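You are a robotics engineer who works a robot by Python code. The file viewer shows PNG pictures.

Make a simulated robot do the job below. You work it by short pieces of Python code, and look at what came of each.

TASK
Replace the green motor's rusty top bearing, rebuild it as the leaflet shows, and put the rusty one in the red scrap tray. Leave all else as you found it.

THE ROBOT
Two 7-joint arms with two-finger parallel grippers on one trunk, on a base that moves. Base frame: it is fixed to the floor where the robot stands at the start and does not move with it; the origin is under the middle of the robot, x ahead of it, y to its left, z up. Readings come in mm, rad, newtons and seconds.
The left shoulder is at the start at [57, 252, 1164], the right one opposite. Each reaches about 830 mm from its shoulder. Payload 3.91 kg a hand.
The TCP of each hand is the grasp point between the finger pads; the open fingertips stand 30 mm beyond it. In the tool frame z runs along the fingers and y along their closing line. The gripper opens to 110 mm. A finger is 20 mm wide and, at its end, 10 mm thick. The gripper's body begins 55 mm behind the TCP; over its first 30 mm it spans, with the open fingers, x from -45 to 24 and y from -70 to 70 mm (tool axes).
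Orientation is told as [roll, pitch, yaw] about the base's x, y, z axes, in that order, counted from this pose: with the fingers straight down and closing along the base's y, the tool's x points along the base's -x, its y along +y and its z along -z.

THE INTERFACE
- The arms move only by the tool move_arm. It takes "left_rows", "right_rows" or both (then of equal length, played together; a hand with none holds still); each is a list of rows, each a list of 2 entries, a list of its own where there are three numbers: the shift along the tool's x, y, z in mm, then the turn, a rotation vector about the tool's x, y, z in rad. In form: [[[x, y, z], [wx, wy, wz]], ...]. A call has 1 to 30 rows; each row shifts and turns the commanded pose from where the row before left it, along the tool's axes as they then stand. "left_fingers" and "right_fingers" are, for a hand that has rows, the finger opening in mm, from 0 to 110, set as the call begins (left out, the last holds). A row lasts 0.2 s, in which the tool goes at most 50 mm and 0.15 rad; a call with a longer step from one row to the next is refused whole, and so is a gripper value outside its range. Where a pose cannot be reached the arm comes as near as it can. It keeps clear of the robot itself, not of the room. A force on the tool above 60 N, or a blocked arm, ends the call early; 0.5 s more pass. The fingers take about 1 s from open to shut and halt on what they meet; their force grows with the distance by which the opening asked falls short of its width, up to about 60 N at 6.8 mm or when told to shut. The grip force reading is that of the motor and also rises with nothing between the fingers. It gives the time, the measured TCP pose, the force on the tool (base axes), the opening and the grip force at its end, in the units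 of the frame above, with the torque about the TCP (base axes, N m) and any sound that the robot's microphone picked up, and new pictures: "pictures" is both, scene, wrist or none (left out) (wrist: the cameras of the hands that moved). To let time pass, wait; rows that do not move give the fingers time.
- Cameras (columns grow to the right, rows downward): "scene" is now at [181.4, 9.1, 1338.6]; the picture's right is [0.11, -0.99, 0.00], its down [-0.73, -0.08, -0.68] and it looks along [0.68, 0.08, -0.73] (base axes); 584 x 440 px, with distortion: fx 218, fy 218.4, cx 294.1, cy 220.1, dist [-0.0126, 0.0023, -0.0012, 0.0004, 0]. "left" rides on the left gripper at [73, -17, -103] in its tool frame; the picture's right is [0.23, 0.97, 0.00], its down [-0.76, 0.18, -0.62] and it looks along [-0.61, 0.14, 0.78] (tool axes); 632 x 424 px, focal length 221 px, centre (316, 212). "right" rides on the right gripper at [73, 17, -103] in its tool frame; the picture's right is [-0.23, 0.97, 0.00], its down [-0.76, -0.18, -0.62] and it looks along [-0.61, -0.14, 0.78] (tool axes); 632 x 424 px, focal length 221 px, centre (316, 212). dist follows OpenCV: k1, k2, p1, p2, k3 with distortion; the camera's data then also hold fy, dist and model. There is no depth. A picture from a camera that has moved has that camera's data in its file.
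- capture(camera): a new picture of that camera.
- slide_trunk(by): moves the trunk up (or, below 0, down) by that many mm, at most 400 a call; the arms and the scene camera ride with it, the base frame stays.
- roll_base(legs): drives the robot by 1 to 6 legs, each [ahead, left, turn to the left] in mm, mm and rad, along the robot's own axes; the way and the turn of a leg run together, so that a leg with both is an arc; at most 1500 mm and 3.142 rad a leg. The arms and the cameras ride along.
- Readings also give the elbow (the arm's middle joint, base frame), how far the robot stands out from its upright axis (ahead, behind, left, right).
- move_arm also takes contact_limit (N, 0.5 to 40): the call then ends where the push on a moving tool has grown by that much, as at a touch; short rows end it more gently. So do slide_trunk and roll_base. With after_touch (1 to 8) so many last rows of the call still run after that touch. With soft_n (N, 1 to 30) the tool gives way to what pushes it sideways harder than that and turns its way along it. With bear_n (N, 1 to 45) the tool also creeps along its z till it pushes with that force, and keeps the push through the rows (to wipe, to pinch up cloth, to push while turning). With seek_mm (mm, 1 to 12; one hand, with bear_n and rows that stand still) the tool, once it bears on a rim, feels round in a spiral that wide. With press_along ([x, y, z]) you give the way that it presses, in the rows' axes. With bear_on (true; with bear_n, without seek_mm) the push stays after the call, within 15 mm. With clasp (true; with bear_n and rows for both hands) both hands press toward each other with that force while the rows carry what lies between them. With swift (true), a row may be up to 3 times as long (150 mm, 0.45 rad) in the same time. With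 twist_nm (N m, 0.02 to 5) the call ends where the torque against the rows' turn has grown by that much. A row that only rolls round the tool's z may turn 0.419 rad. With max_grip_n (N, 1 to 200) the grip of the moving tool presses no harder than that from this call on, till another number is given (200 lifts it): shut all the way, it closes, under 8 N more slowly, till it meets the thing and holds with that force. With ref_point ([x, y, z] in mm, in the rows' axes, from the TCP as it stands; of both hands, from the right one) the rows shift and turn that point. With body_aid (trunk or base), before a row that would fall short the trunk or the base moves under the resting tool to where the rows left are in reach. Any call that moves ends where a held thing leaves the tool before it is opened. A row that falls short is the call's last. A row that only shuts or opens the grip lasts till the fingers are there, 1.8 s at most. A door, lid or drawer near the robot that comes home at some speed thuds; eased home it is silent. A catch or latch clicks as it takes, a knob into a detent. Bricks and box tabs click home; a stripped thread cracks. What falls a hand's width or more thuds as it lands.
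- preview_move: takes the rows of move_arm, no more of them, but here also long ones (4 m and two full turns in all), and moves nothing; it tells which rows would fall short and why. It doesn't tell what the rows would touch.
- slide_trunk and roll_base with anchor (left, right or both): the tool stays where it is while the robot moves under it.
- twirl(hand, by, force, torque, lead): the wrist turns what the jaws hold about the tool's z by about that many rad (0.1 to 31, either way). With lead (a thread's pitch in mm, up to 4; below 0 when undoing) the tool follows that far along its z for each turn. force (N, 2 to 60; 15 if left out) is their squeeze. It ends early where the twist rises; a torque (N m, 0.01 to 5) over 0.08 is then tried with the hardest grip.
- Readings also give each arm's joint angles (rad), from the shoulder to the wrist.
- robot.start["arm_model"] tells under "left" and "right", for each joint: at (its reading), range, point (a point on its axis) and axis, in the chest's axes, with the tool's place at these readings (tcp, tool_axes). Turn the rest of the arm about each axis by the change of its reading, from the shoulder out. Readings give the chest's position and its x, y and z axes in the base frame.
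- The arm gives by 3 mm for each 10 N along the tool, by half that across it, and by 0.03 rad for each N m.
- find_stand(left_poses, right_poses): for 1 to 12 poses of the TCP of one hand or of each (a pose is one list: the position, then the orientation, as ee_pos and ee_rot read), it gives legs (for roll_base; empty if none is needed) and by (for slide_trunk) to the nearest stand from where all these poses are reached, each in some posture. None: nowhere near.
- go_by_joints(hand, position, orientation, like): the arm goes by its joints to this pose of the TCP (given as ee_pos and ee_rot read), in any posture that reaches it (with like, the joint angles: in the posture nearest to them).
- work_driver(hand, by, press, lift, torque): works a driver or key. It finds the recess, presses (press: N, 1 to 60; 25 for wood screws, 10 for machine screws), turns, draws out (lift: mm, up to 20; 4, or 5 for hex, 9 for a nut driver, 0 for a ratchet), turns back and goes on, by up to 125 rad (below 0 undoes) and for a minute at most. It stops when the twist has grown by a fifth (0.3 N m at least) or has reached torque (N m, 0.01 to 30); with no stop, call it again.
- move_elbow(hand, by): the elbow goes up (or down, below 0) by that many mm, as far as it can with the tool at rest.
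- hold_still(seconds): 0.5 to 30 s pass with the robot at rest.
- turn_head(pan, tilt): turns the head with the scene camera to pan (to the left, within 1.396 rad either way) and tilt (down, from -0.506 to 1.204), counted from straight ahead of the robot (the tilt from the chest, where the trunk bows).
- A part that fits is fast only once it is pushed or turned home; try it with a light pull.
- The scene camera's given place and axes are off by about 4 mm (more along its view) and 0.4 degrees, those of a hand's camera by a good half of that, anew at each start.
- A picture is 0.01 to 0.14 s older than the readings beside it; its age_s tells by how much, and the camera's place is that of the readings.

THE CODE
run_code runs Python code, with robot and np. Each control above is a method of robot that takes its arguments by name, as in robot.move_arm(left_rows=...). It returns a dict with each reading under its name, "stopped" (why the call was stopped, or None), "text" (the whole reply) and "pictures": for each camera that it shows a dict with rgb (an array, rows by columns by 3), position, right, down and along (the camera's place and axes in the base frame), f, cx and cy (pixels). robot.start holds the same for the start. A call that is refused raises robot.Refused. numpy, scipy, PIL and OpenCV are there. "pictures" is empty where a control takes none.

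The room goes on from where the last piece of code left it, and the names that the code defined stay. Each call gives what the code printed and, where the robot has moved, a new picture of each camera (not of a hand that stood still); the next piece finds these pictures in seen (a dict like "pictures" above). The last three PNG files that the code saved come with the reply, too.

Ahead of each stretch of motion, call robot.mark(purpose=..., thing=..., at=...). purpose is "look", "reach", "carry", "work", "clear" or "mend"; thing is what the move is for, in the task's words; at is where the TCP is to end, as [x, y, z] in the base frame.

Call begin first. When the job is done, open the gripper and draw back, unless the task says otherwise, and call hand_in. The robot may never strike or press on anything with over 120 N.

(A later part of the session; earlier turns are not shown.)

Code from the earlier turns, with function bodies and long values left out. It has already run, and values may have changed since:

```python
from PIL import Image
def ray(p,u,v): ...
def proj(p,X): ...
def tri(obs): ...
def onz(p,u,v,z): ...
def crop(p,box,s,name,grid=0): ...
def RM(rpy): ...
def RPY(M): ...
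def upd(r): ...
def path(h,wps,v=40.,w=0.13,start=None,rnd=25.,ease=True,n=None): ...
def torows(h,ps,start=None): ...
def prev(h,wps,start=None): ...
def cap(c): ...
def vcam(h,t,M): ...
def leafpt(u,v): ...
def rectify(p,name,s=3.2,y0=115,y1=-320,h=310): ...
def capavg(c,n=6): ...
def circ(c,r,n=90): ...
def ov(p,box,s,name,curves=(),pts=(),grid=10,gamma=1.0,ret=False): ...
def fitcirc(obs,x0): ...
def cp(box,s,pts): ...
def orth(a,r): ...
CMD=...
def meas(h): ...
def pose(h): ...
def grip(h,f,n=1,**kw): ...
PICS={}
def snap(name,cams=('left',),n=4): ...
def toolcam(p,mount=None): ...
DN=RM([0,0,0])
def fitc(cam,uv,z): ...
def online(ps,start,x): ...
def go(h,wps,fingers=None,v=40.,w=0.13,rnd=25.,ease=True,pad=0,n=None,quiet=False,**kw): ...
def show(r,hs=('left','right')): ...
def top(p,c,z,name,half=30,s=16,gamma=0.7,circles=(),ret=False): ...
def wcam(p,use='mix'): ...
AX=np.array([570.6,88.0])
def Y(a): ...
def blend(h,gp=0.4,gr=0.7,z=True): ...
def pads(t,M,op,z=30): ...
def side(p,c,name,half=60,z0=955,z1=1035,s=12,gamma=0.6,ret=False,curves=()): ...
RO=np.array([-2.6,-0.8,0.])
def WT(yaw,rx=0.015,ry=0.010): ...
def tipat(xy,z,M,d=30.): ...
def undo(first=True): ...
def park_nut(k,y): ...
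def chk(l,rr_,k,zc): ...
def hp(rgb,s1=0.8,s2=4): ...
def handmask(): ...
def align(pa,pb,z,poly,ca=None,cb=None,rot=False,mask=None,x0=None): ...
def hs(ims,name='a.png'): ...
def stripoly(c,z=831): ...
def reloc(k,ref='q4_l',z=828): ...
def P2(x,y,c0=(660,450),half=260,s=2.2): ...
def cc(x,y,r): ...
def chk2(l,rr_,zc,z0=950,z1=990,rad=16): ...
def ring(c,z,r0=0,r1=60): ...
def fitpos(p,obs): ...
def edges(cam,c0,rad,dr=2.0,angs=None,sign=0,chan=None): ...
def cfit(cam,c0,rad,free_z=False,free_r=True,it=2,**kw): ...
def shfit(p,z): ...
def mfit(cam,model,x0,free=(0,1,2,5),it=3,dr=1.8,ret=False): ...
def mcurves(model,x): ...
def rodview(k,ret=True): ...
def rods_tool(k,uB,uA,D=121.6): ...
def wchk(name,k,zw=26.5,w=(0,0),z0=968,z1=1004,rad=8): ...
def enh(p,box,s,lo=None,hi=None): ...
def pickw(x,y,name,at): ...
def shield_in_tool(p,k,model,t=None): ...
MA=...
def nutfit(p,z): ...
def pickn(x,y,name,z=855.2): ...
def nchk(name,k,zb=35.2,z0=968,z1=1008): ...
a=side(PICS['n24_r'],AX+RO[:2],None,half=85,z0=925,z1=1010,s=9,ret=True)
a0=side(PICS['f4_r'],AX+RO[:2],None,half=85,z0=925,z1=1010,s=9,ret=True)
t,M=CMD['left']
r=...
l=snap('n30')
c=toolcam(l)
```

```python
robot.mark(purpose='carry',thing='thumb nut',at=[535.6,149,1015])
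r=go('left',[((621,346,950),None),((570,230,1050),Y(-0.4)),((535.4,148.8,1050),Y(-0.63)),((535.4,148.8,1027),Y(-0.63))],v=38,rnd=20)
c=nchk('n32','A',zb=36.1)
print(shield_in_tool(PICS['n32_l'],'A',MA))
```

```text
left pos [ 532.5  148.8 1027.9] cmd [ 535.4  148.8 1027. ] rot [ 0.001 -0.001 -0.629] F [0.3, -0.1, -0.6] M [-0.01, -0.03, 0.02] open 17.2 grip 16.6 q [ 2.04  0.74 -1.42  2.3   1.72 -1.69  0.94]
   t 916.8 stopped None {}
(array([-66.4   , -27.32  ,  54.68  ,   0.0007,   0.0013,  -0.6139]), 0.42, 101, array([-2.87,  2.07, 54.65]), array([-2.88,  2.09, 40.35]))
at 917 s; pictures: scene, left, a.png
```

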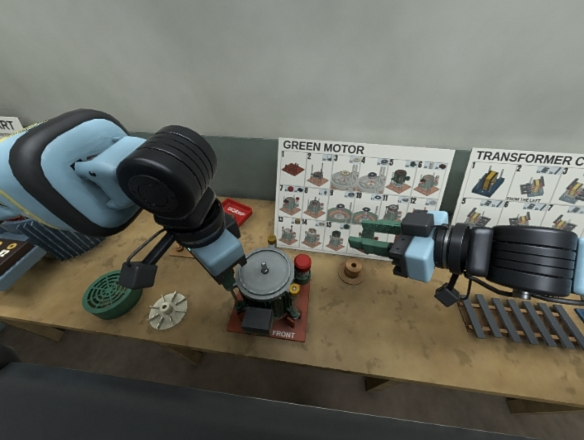

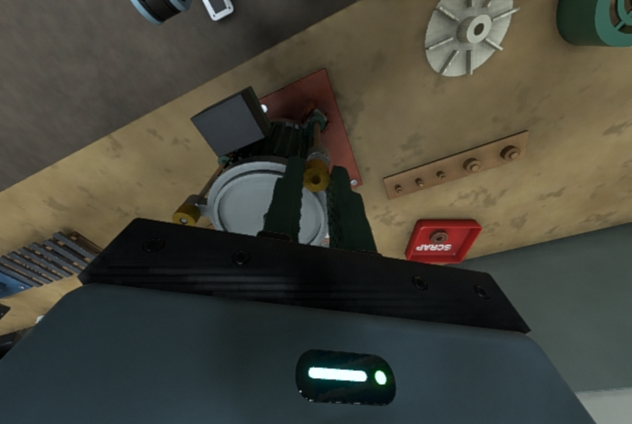

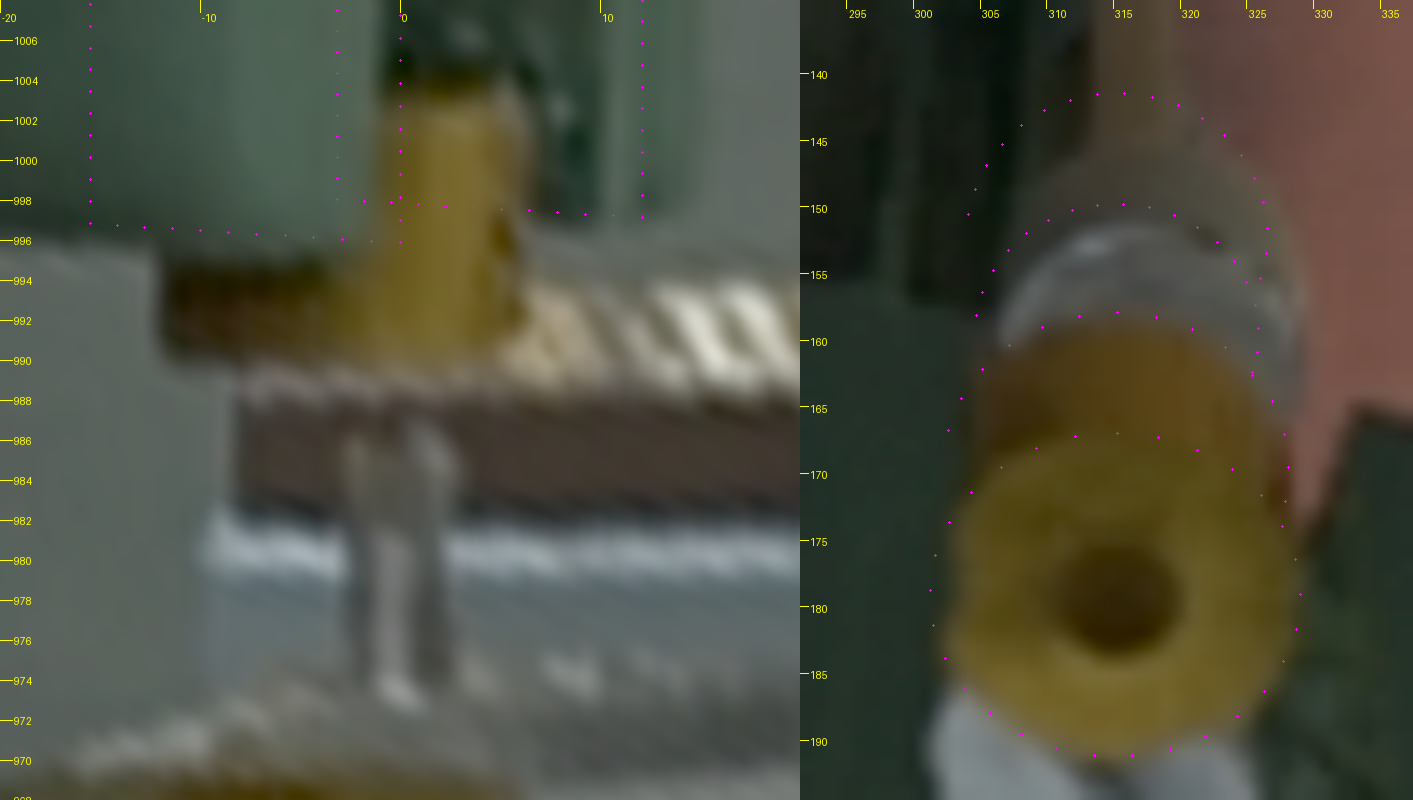

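```python
t=CMD['left'][0].copy()
r=go('left',[(t+[2.1,0,-0.7],None),(t+[2.1,0,-2.0],None)],v=1.0,rnd=0.1,ease=False,contact_limit=3)
c=nchk('n33','A',zb=36.1)
print(shield_in_tool(PICS['n33_l'],'A',MA))
```

```text
left pos [ 535.1  148.2 1025.7] cmd [ 537.5  148.8 1025. ] rot [ 0.002 -0.001 -0.629] F [0.3, 0.2, -0.2] M [0.02, -0.01, -0.03] open 17.2 grip 17.1 q [ 2.04  0.74 -1.44  2.29  1.7  -1.67  0.93]
   t 917.9 stopped None {}
(array([-63.14  , -28.05  ,  51.77  ,   0.0016,   0.0016,  -0.6112]), 0.32, 102, array([ 0.31,  1.51, 51.76]), array([ 0.3 ,  1.54, 37.46]))
at 918 s; pictures: scene, a.png
```

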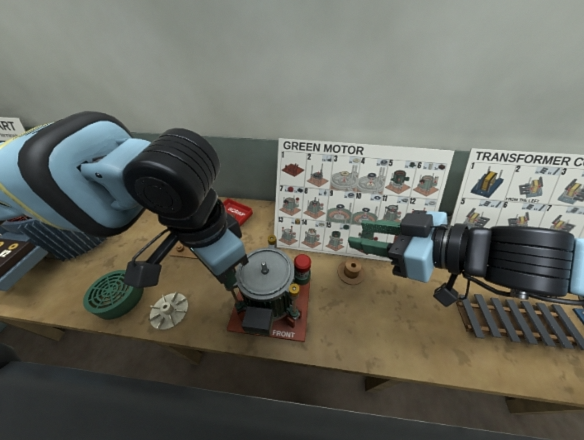

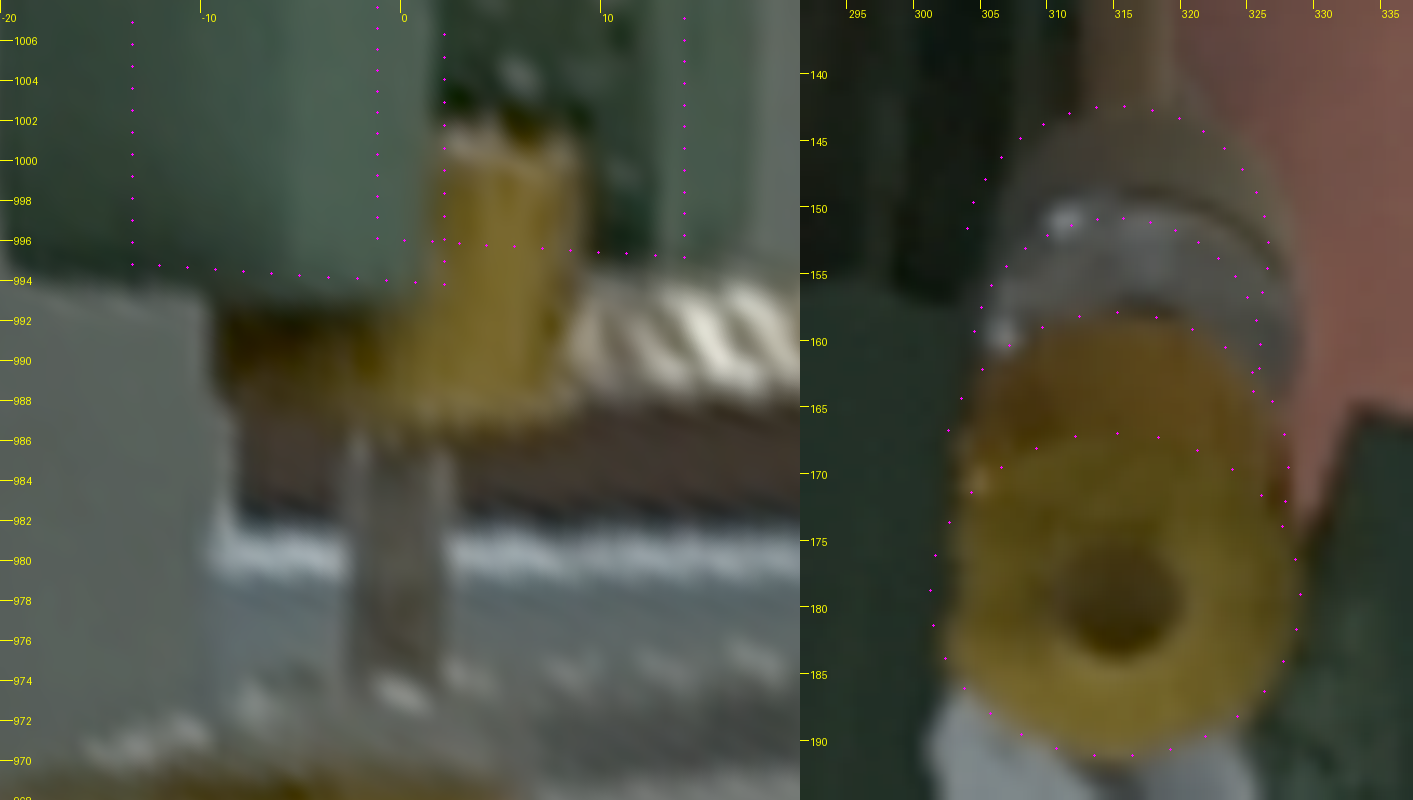

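```python
t=CMD['left'][0].copy()
r=go('left',[(t+[0.0,1.0,0],None),(t+[0.0,1.0,-12],None)],v=1.0,rnd=0.1,ease=False,contact_limit=3)
c=nchk('n34','A',zb=36.1)
```

```text
left pos [ 536.5  148.7 1015.6] cmd [ 537.5  149.8 1015.6] rot [ 0.002 -0.001 -0.629] F [0.6, 0.2, 0.2] M [0.06, -0.02, 0.02] open 17.2 grip 16.8 q [ 2.01  0.74 -1.45  2.3   1.68 -1.66  0.93]
   t 920.8 stopped stopped in row 12 (left hand): the force on the tool changed by as much as was asked; the commanded pose now lies on the row's line, as far along as the tool got {}
at 921 s; pictures: scene, left, a.png
```

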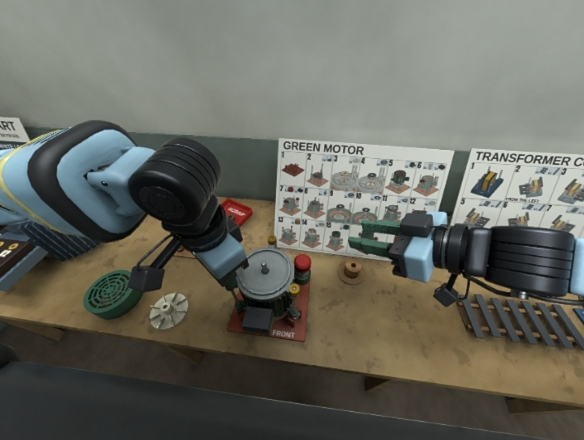

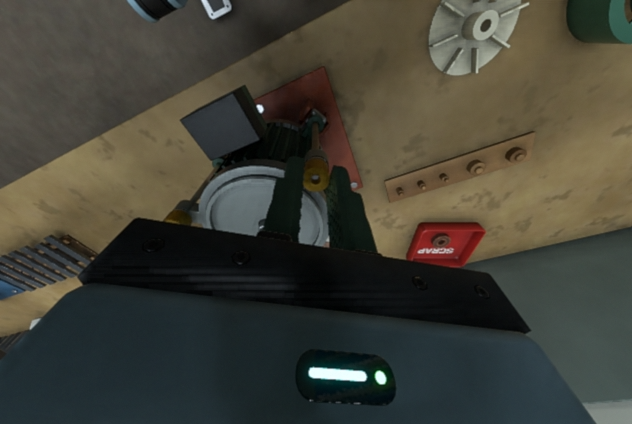

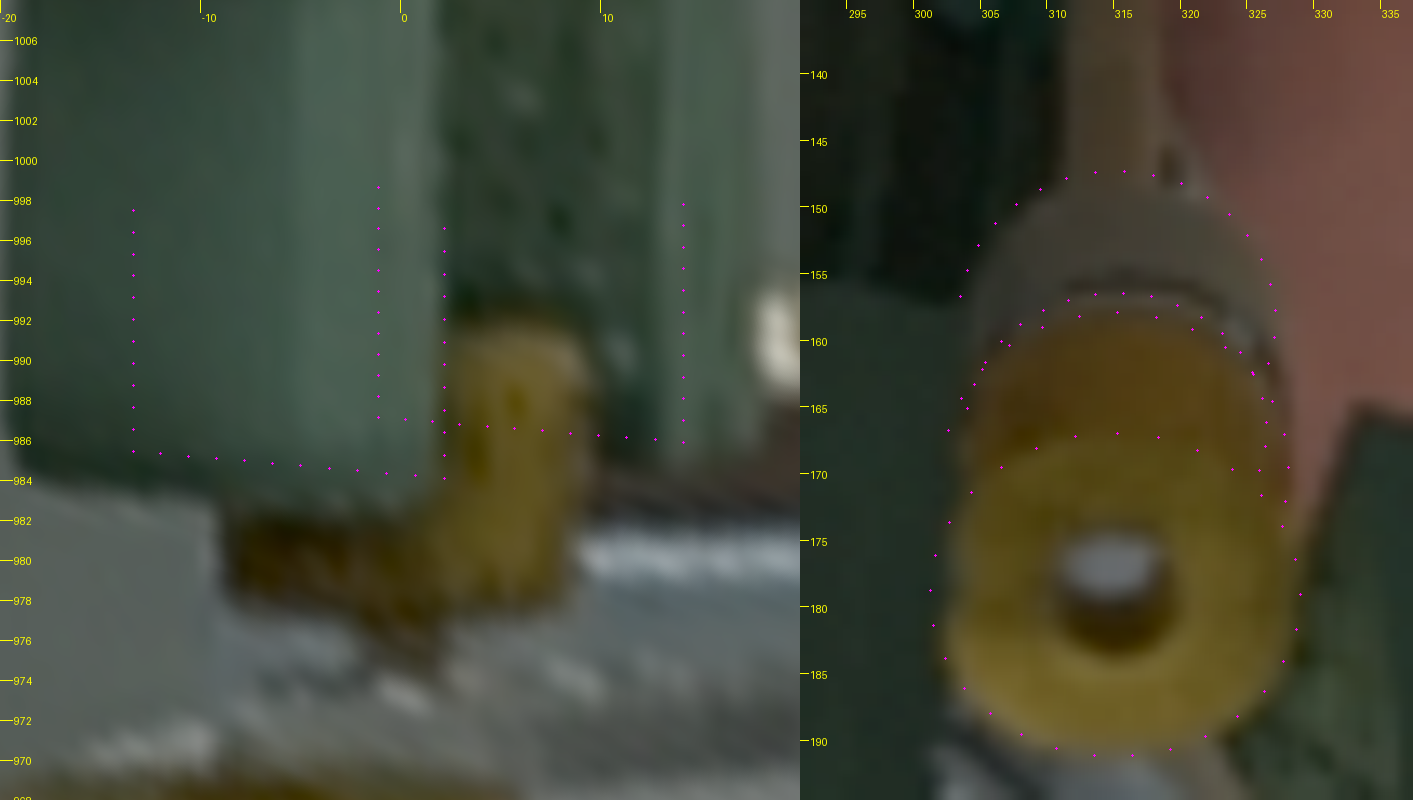

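```python
robot.mark(purpose='work',thing='thumb nut',at=[536.5,149.3,1011.3])
t=CMD['left'][0].copy()
go('left',[(t+[-0.3,-0.2,-0.8],None)],v=1,ease=False)
r=upd(robot.twirl(hand='left',by=31,force=20,lead=1.0,torque=0.3));CMD['left']=meas('left');show(r,('left',));print(r['text'].split('head pan')[1])
c=nchk('n35','A',zb=36.1)
a=side(PICS['n35_r'],AX+RO[:2],None,half=85,z0=925,z1=1010,s=9,ret=True);a0=side(PICS['n24_r'],AX+RO[:2],None,half=85,z0=925,z1=1010,s=9,ret=True)
Image.fromarray(np.vstack([np.array(a),np.array(a0)])).save('b.png')
```

```text
left pos [ 536.4  148.7 1015.6] cmd [ 537.2  149.6 1014.8] rot [ 0.003 -0.002 -0.631] F [2.3, 1.4, 4.0] M [0.02, -0.04, 0.04] open 17.2 grip 16.9 q [ 2.01  0.74 -1.45  2.3   1.67 -1.66  0.93]
   t 921.3 stopped None {}
left pos [ 537.9  149.4 1013.6] cmd [ 537.9  149.4 1013.6] rot [0.002 0.006 2.155] F [0.3, 1.0, -0.4] M [0.01, 0.02, -0.03] open 28.0 grip 0.1 q [ 1.62  0.65 -1.04  2.3   1.55 -1.98 -2.56]
   t 986.8 stopped None {'left_mean force': [0.15, 0.09, 0.22], 'right_mean force': [-0.06, -0.05, -0.05], 'fingers rolled': 22.34, 'strokes': 8}
, tilt: [0.113, 0.819]
fingers rolled: 22.34
strokes: 8
at 987 s; pictures: scene, left, a.png, b.png
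```

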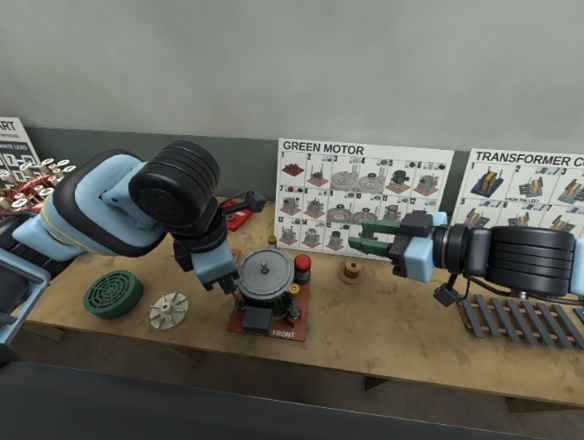

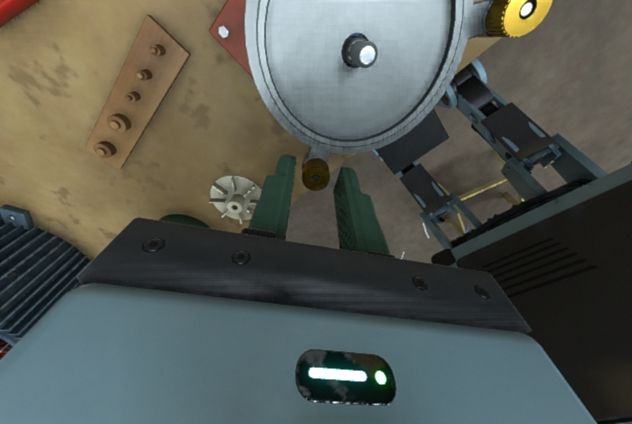

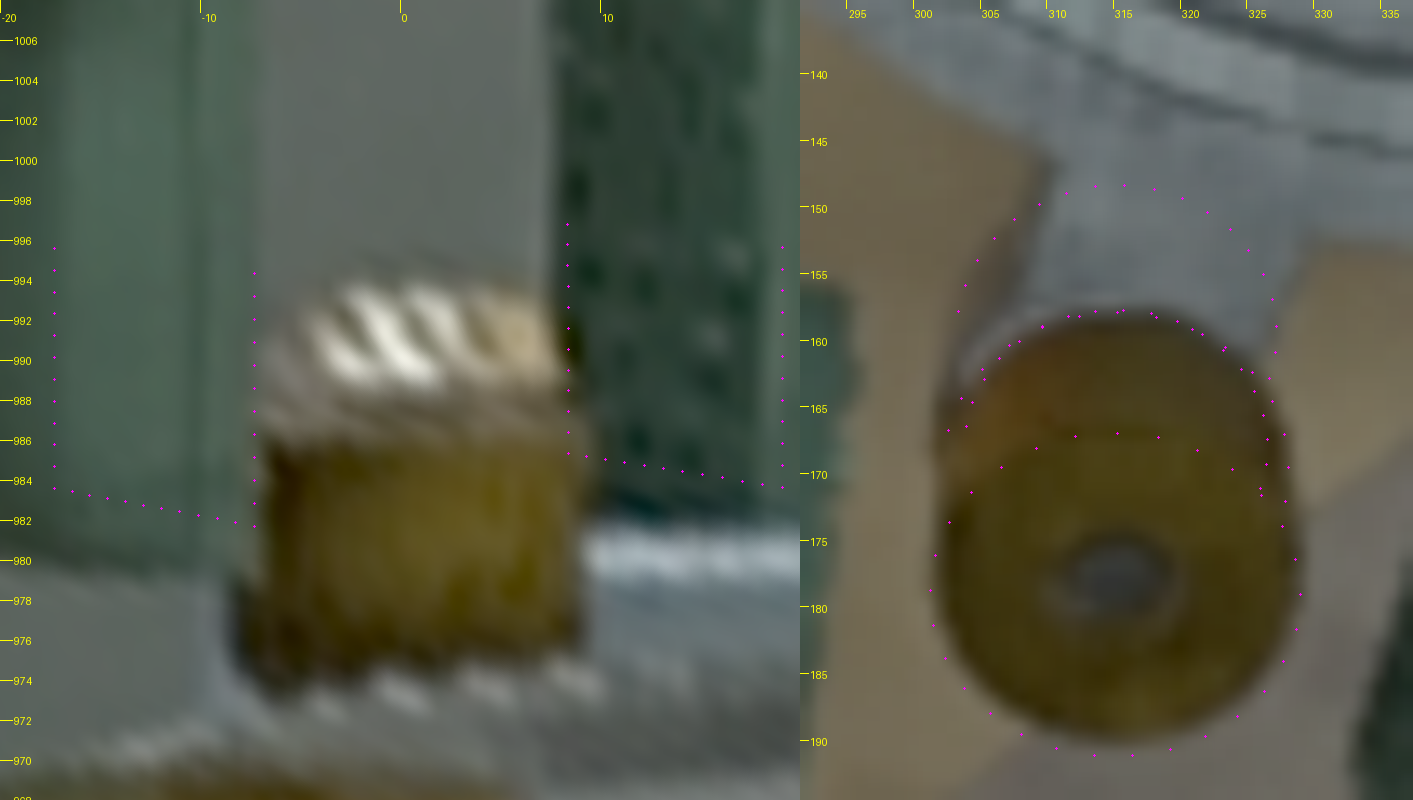

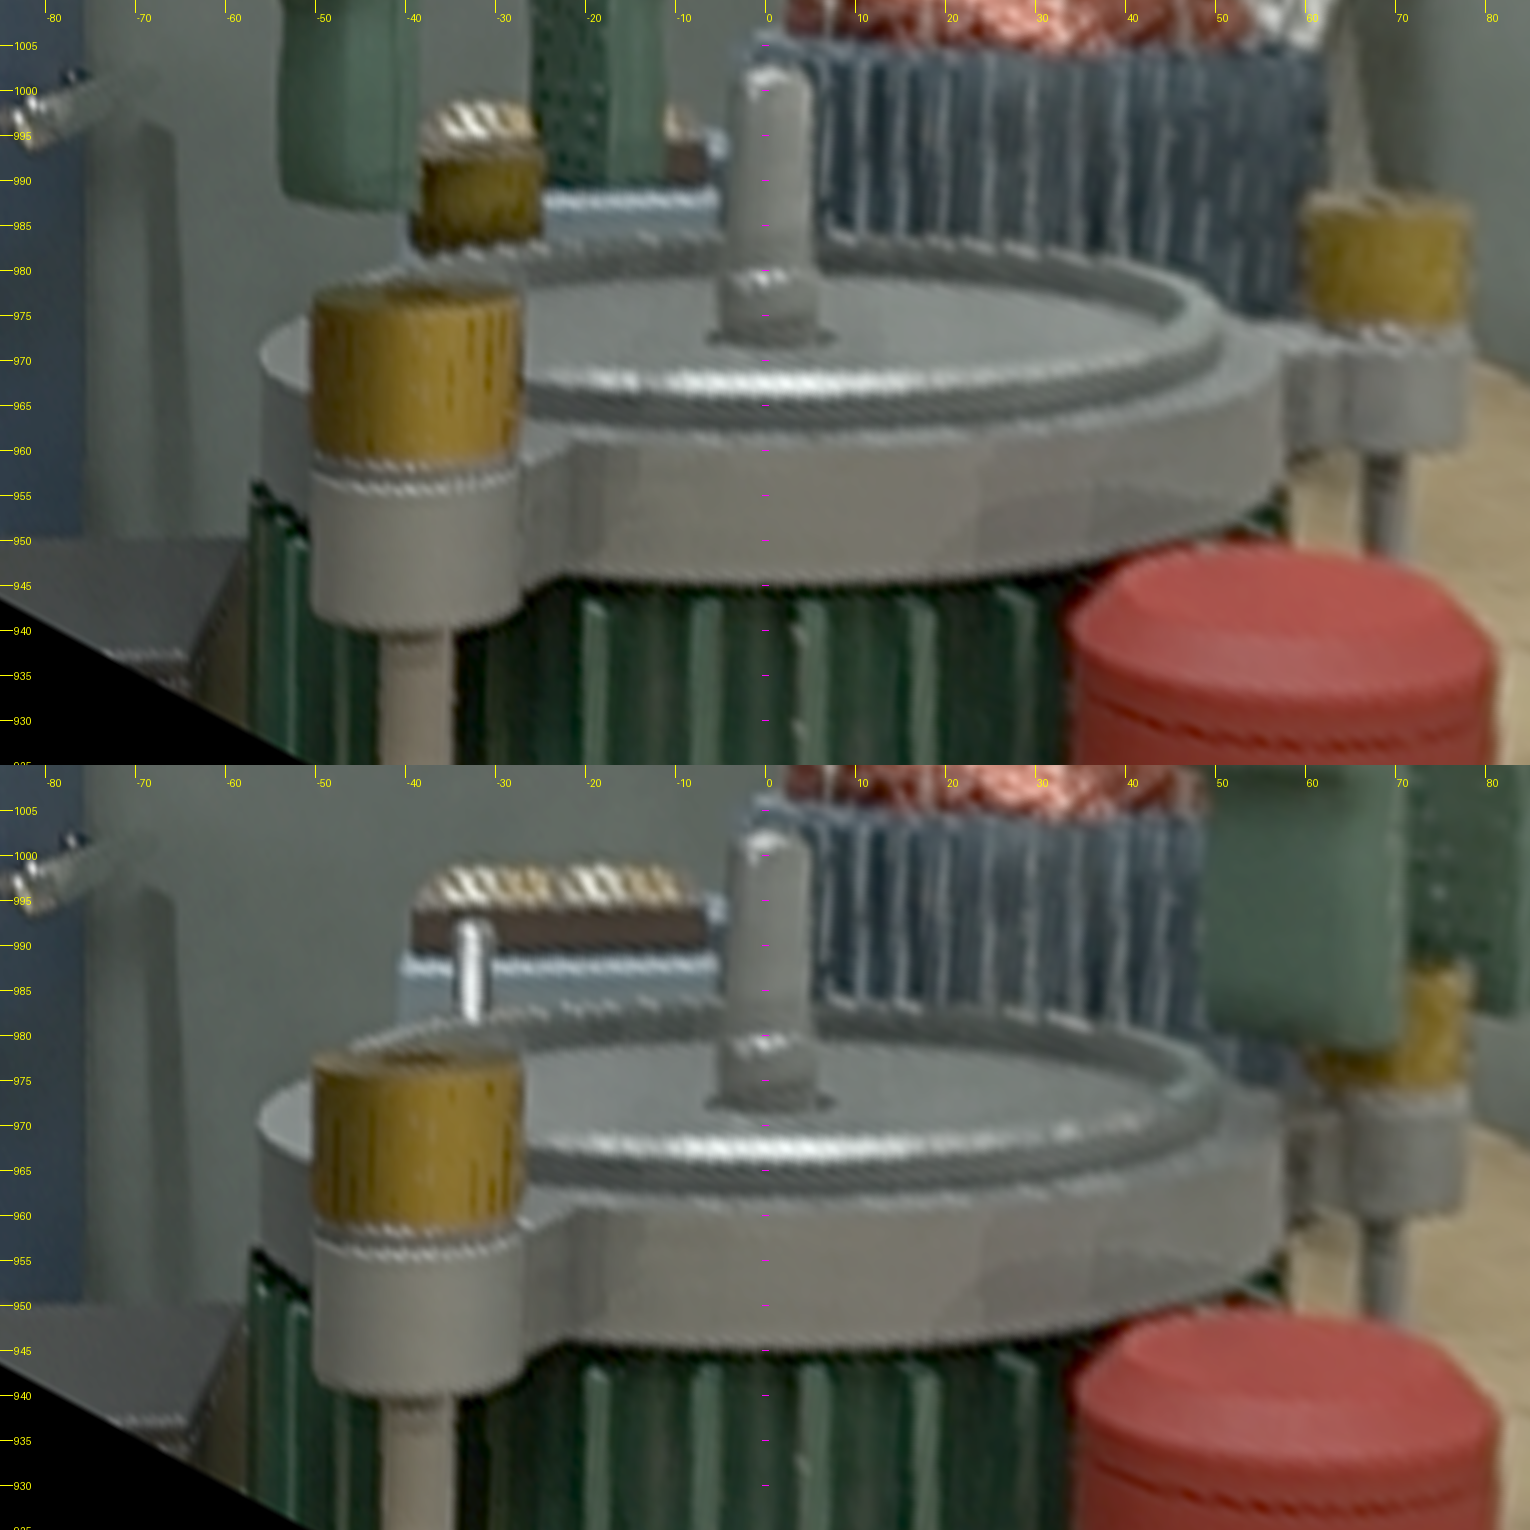

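```python
def both(name,ref):
    a=side(PICS[name+'_r'],AX+RO[:2],None,half=85,z0=930,z1=1010,s=9,ret=True);a0=side(PICS[ref+'_r'],AX+RO[:2],None,half=85,z0=930,z1=1010,s=9,ret=True)
    Image.fromarray(np.vstack([np.array(a),np.array(a0)])).save('b.png')
r=upd(robot.twirl(hand='left',by=6.5,force=20,lead=1.0,torque=0.3));CMD['left']=meas('left');show(r,('left',));print(r['text'].split('head pan')[1])
c=nchk('n36','A',zb=36.1);both('n36','n35')
```

```text
left pos [ 536.8  148.3 1011.4] cmd [ 536.8  148.3 1011.4] rot [ 0.006 -0.012 -2.763] F [-0.6, 0.5, -0.3] M [-0.02, 0.01, 0.0] open 27.7 grip 0.1 q [ 1.6   0.64 -1.01  2.29  1.55 -2.   -1.2 ]
   t 1027.1 stopped the twist at the wrist rose to the torque asked for {'left_mean force': [0.17, 0.04, 0.24], 'right_mean force': [-0.31, -0.15, -0.05], 'fingers rolled': 4.485, 'strokes': 5}
, tilt: [0.113, 0.819]
fingers rolled: 4.485
strokes: 5
stopped: the twist at the wrist rose to the torque asked for
at 1027 s; pictures: scene, left, a.png, b.png
```

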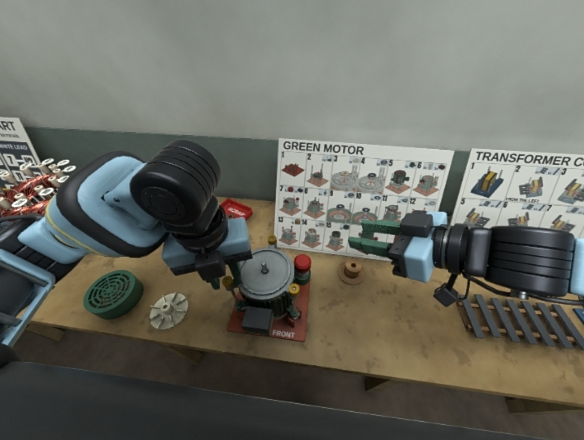

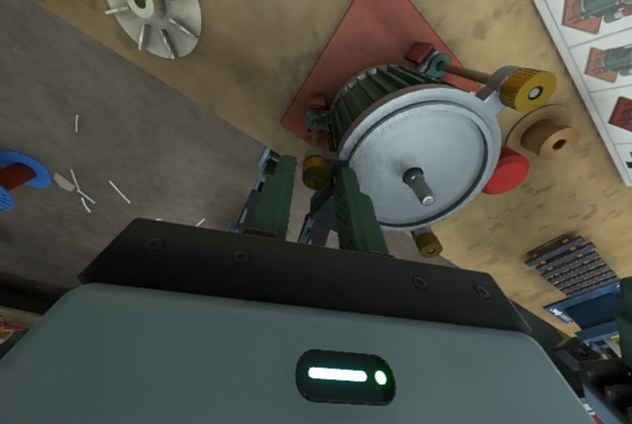

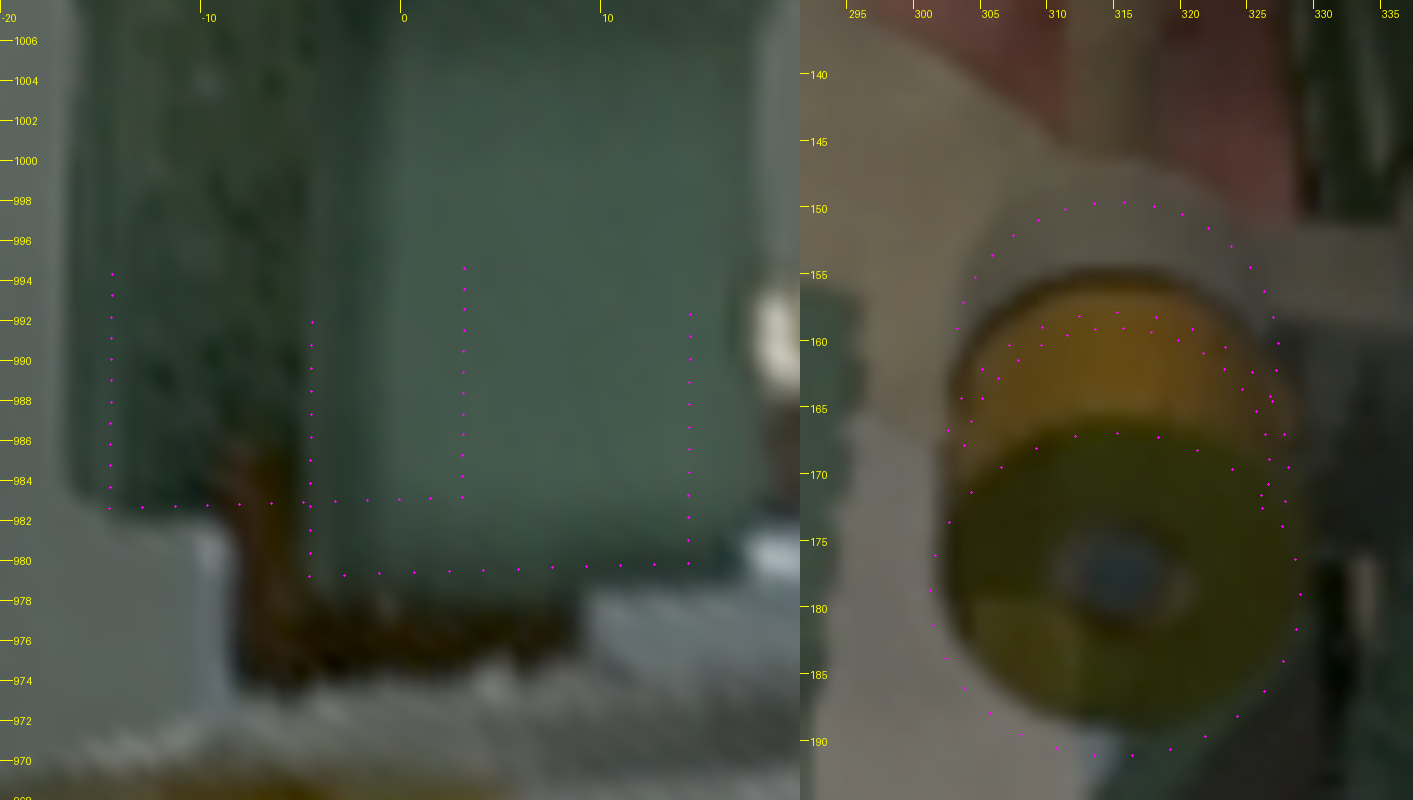

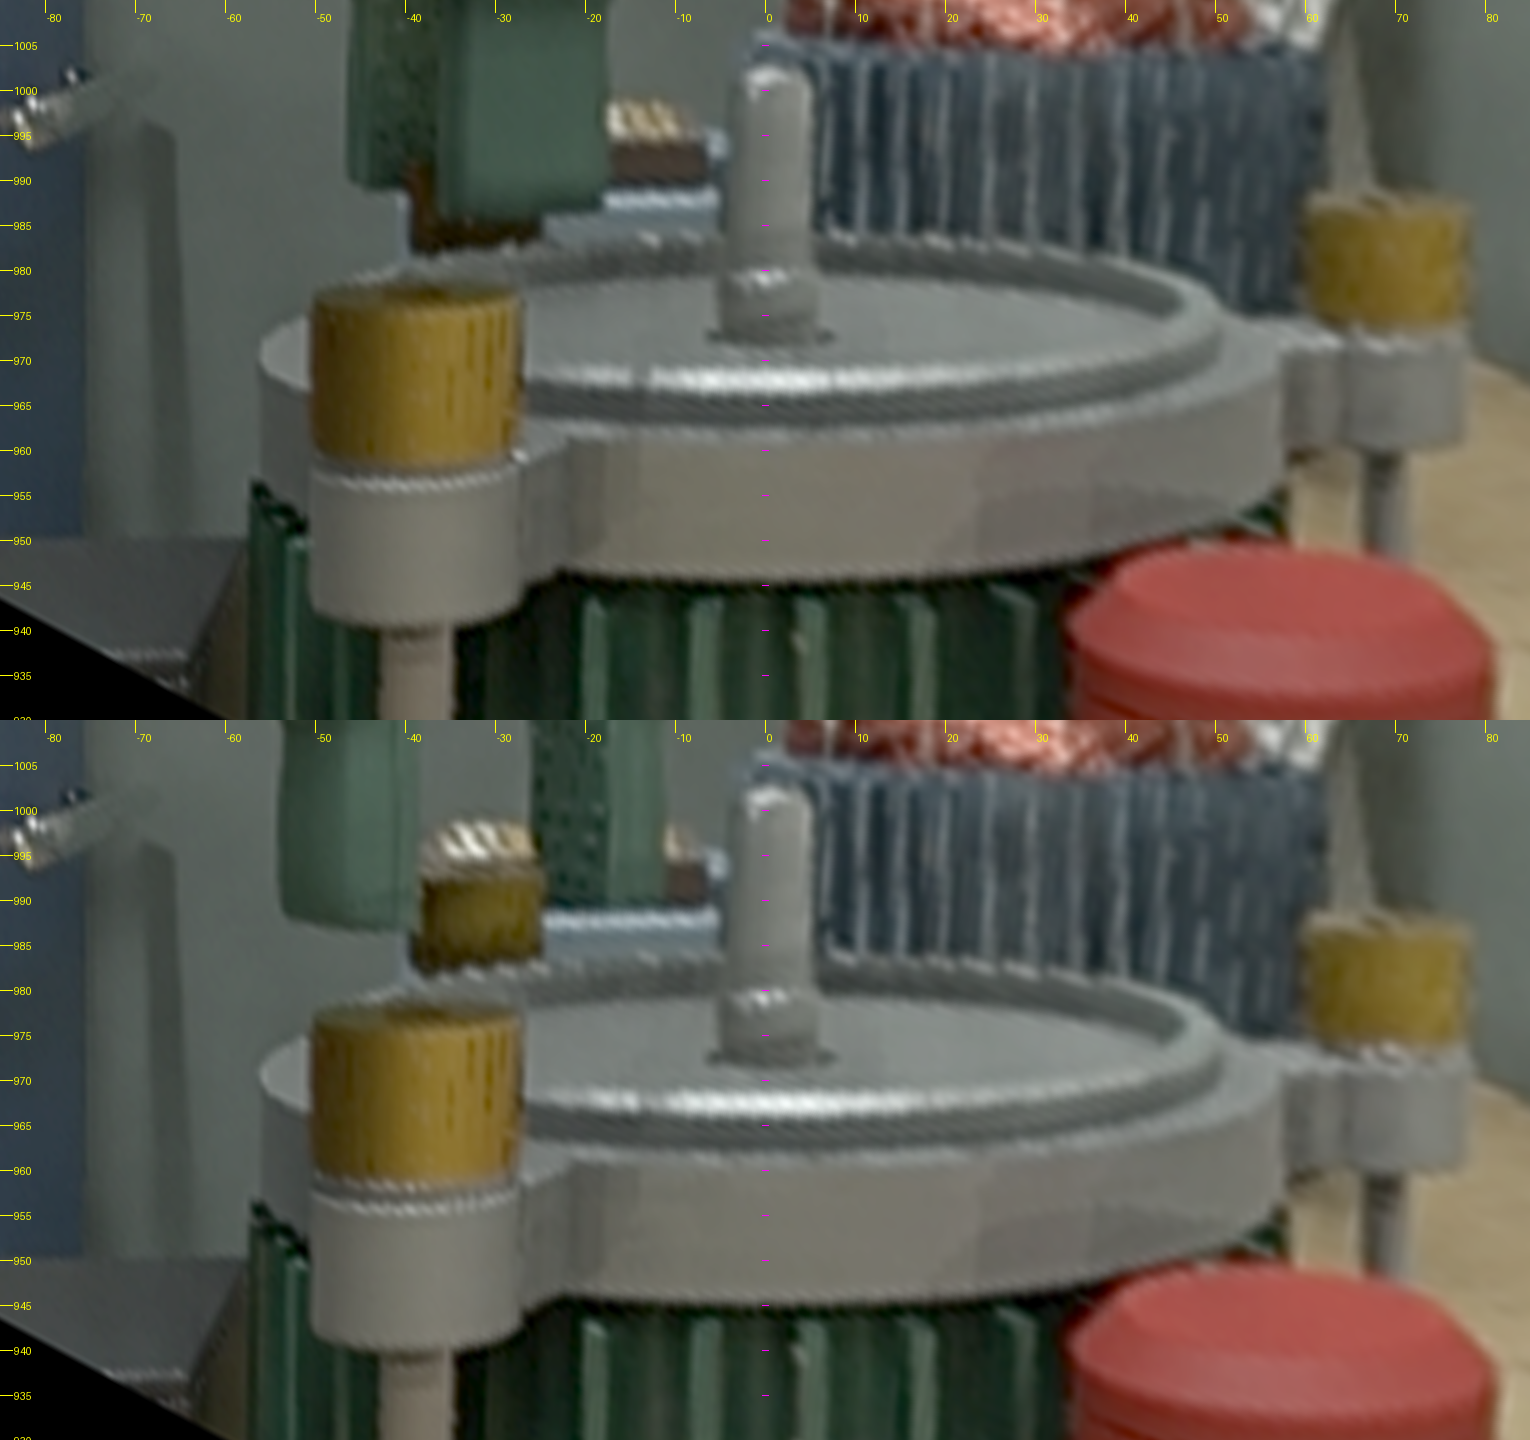

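```python
robot.mark(purpose='reach',thing='thumb nut',at=[534.8,27.5,1010.8])
t,M=CMD['left']
go('left',[(t+[0,0,12],None)],v=12,ease=False,quiet=True)
r=go('left',[((536.5,146,1042),Y(-2.65)),((534.8,27.5,1042),Y(-1.5)),((534.8,27.5,1020),Y(-1.5))],v=30,w=0.145,rnd=15,fingers=28)
c=nchk('n37','B',zb=45.0);print(cfit(c,(0,0,32),9,dr=2.5,it=3))
```

```text
left pos [ 533.8   28.6 1021.9] cmd [ 534.8   27.5 1020. ] rot [-0.004  0.004 -1.504] F [0.4, 0.6, -0.4] M [0.01, -0.03, -0.02] open 27.7 grip 0.1 q [ 2.    0.33 -1.44  2.08  1.66 -1.69  0.25]
   t 1030.3 stopped None {}
(array([ 0.23,  0.36, 32.  ]), np.float64(9.19), 0.06, 60)
at 1030 s; pictures: scene, left, a.png
```

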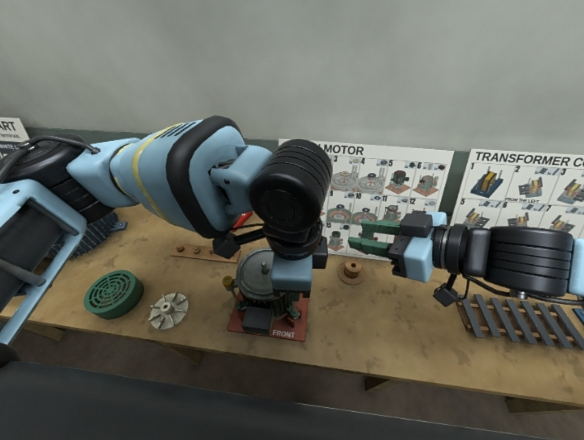

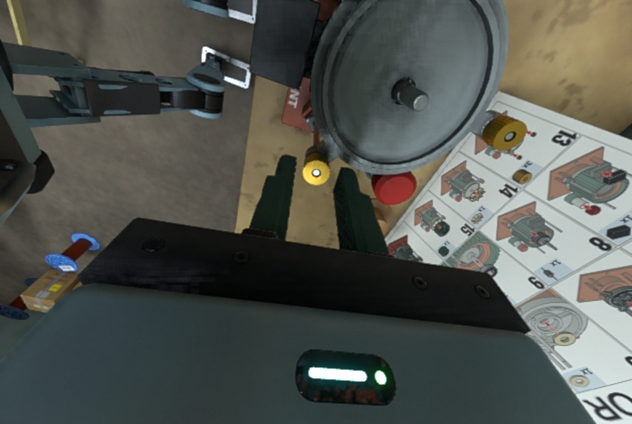

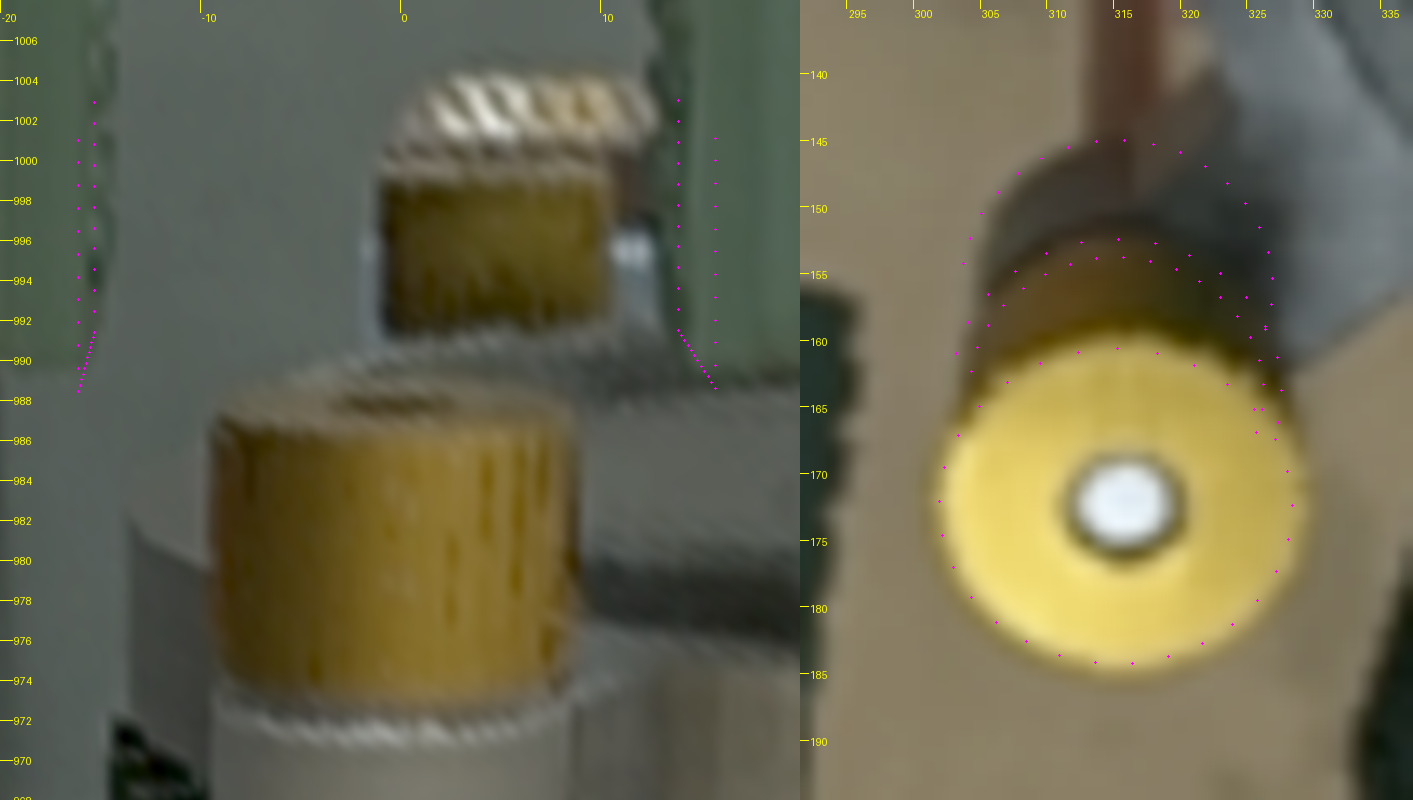

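```python
r=go('left',[((535.2,27.2,1010.2),None)],v=3.5,contact_limit=3)
c=nchk('n38','B',zb=36)
robot.mark(purpose='work',thing='thumb nut',at=[535,27.3,1010.5])
f=cfit(c,(0,0,23),9,dr=2.5,it=3);print(f)
if np.hypot(*f[0][:2])<1.3:
    r=upd(robot.twirl(hand='left',by=6,force=20,lead=1.0,torque=0.3));CMD['left']=meas('left');show(r,('left',))
    snap('n39',('left','right'));both('n39','n35')
```

```text
left pos [ 536.8   27.3 1010.3] cmd [ 535.2   27.2 1010.2] rot [-0.002  0.004 -1.506] F [0.6, 0.2, 0.0] M [-0.01, -0.01, -0.02] open 27.7 grip 0.1 q [ 1.98  0.34 -1.45  2.08  1.63 -1.68  0.24]
   t 1031.6 stopped None {}
(array([-1.01, -1.  , 23.  ]), np.float64(9.31), 0.08, 60)
at 1032 s; pictures: scene, left, a.png
```

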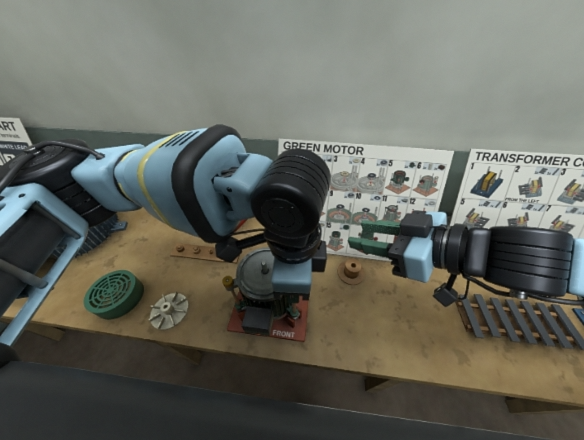

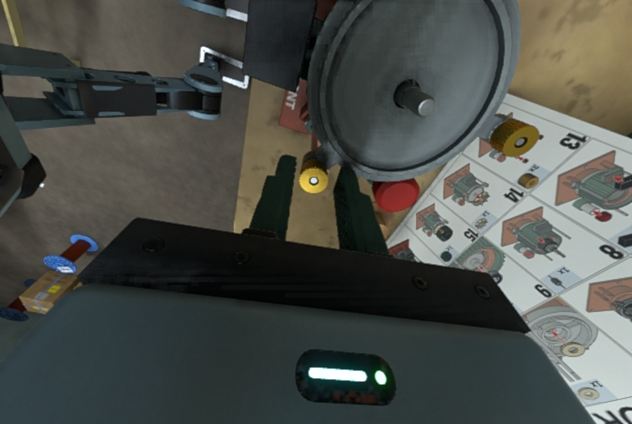

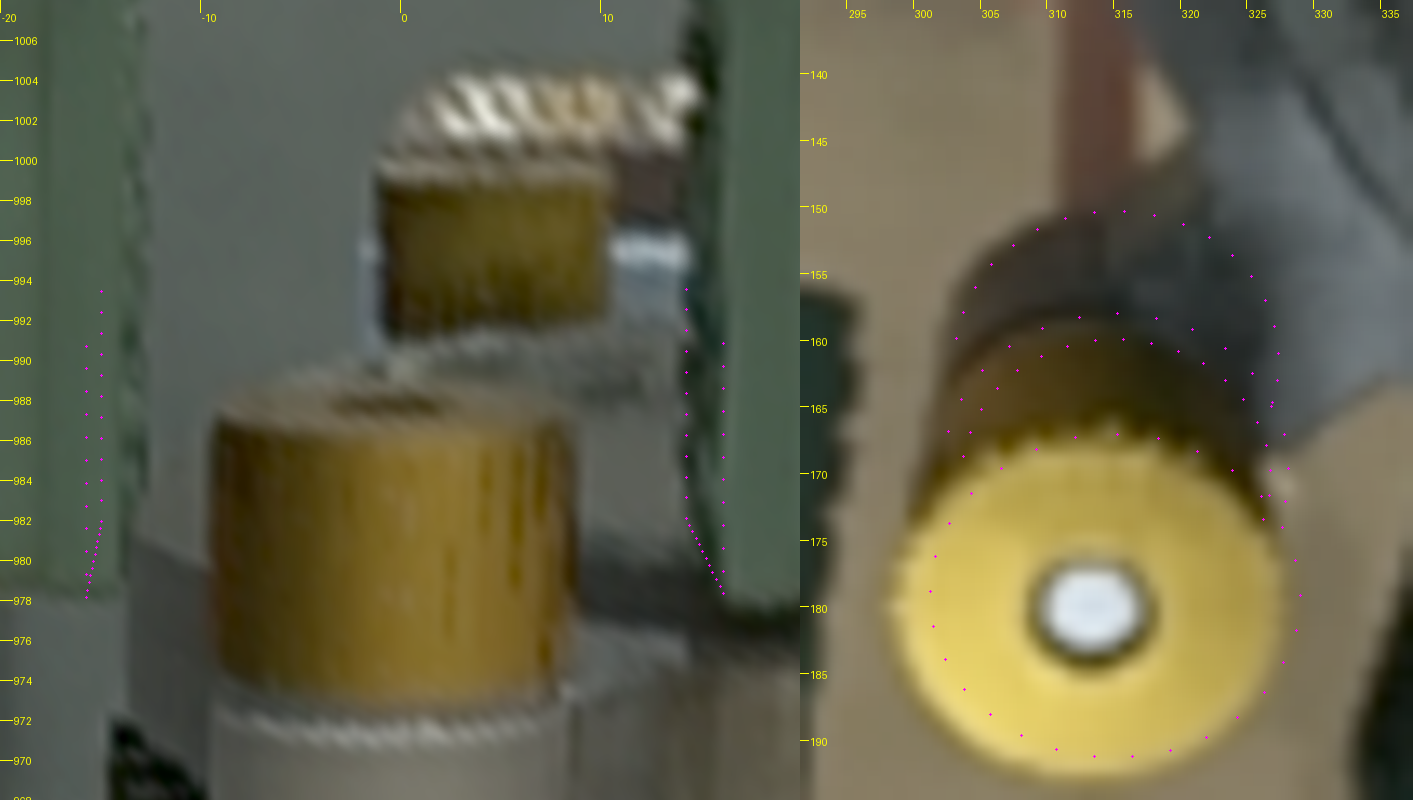

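```python
go('left',[((534.6,27.0,1010.5),None)],v=2,ease=False,quiet=True)
r=upd(robot.twirl(hand='left',by=6,force=20,lead=1.0,torque=0.3));CMD['left']=meas('left');show(r,('left',))
snap('n39',('left','right'));both('n39','n35')
```

```text
left pos [ 534.8   27.8 1011.5] cmd [ 534.8   27.8 1011.5] rot [ 0.    -0.003 -2.968] F [0.1, -1.0, 0.0] M [0.02, -0.01, 0.01] open 25.6 grip 0.0 q [ 1.84  0.31 -1.32  2.09  1.56 -1.82 -1.21]
   t 1058.6 stopped the twist at the wrist rose to the torque asked for {'left_mean force': [-0.12, -0.17, 0.04], 'right_mean force': [0.19, -0.29, -0.02], 'fingers rolled': 4.433, 'strokes': 4}
at 1059 s; pictures: scene, left, b.png
```

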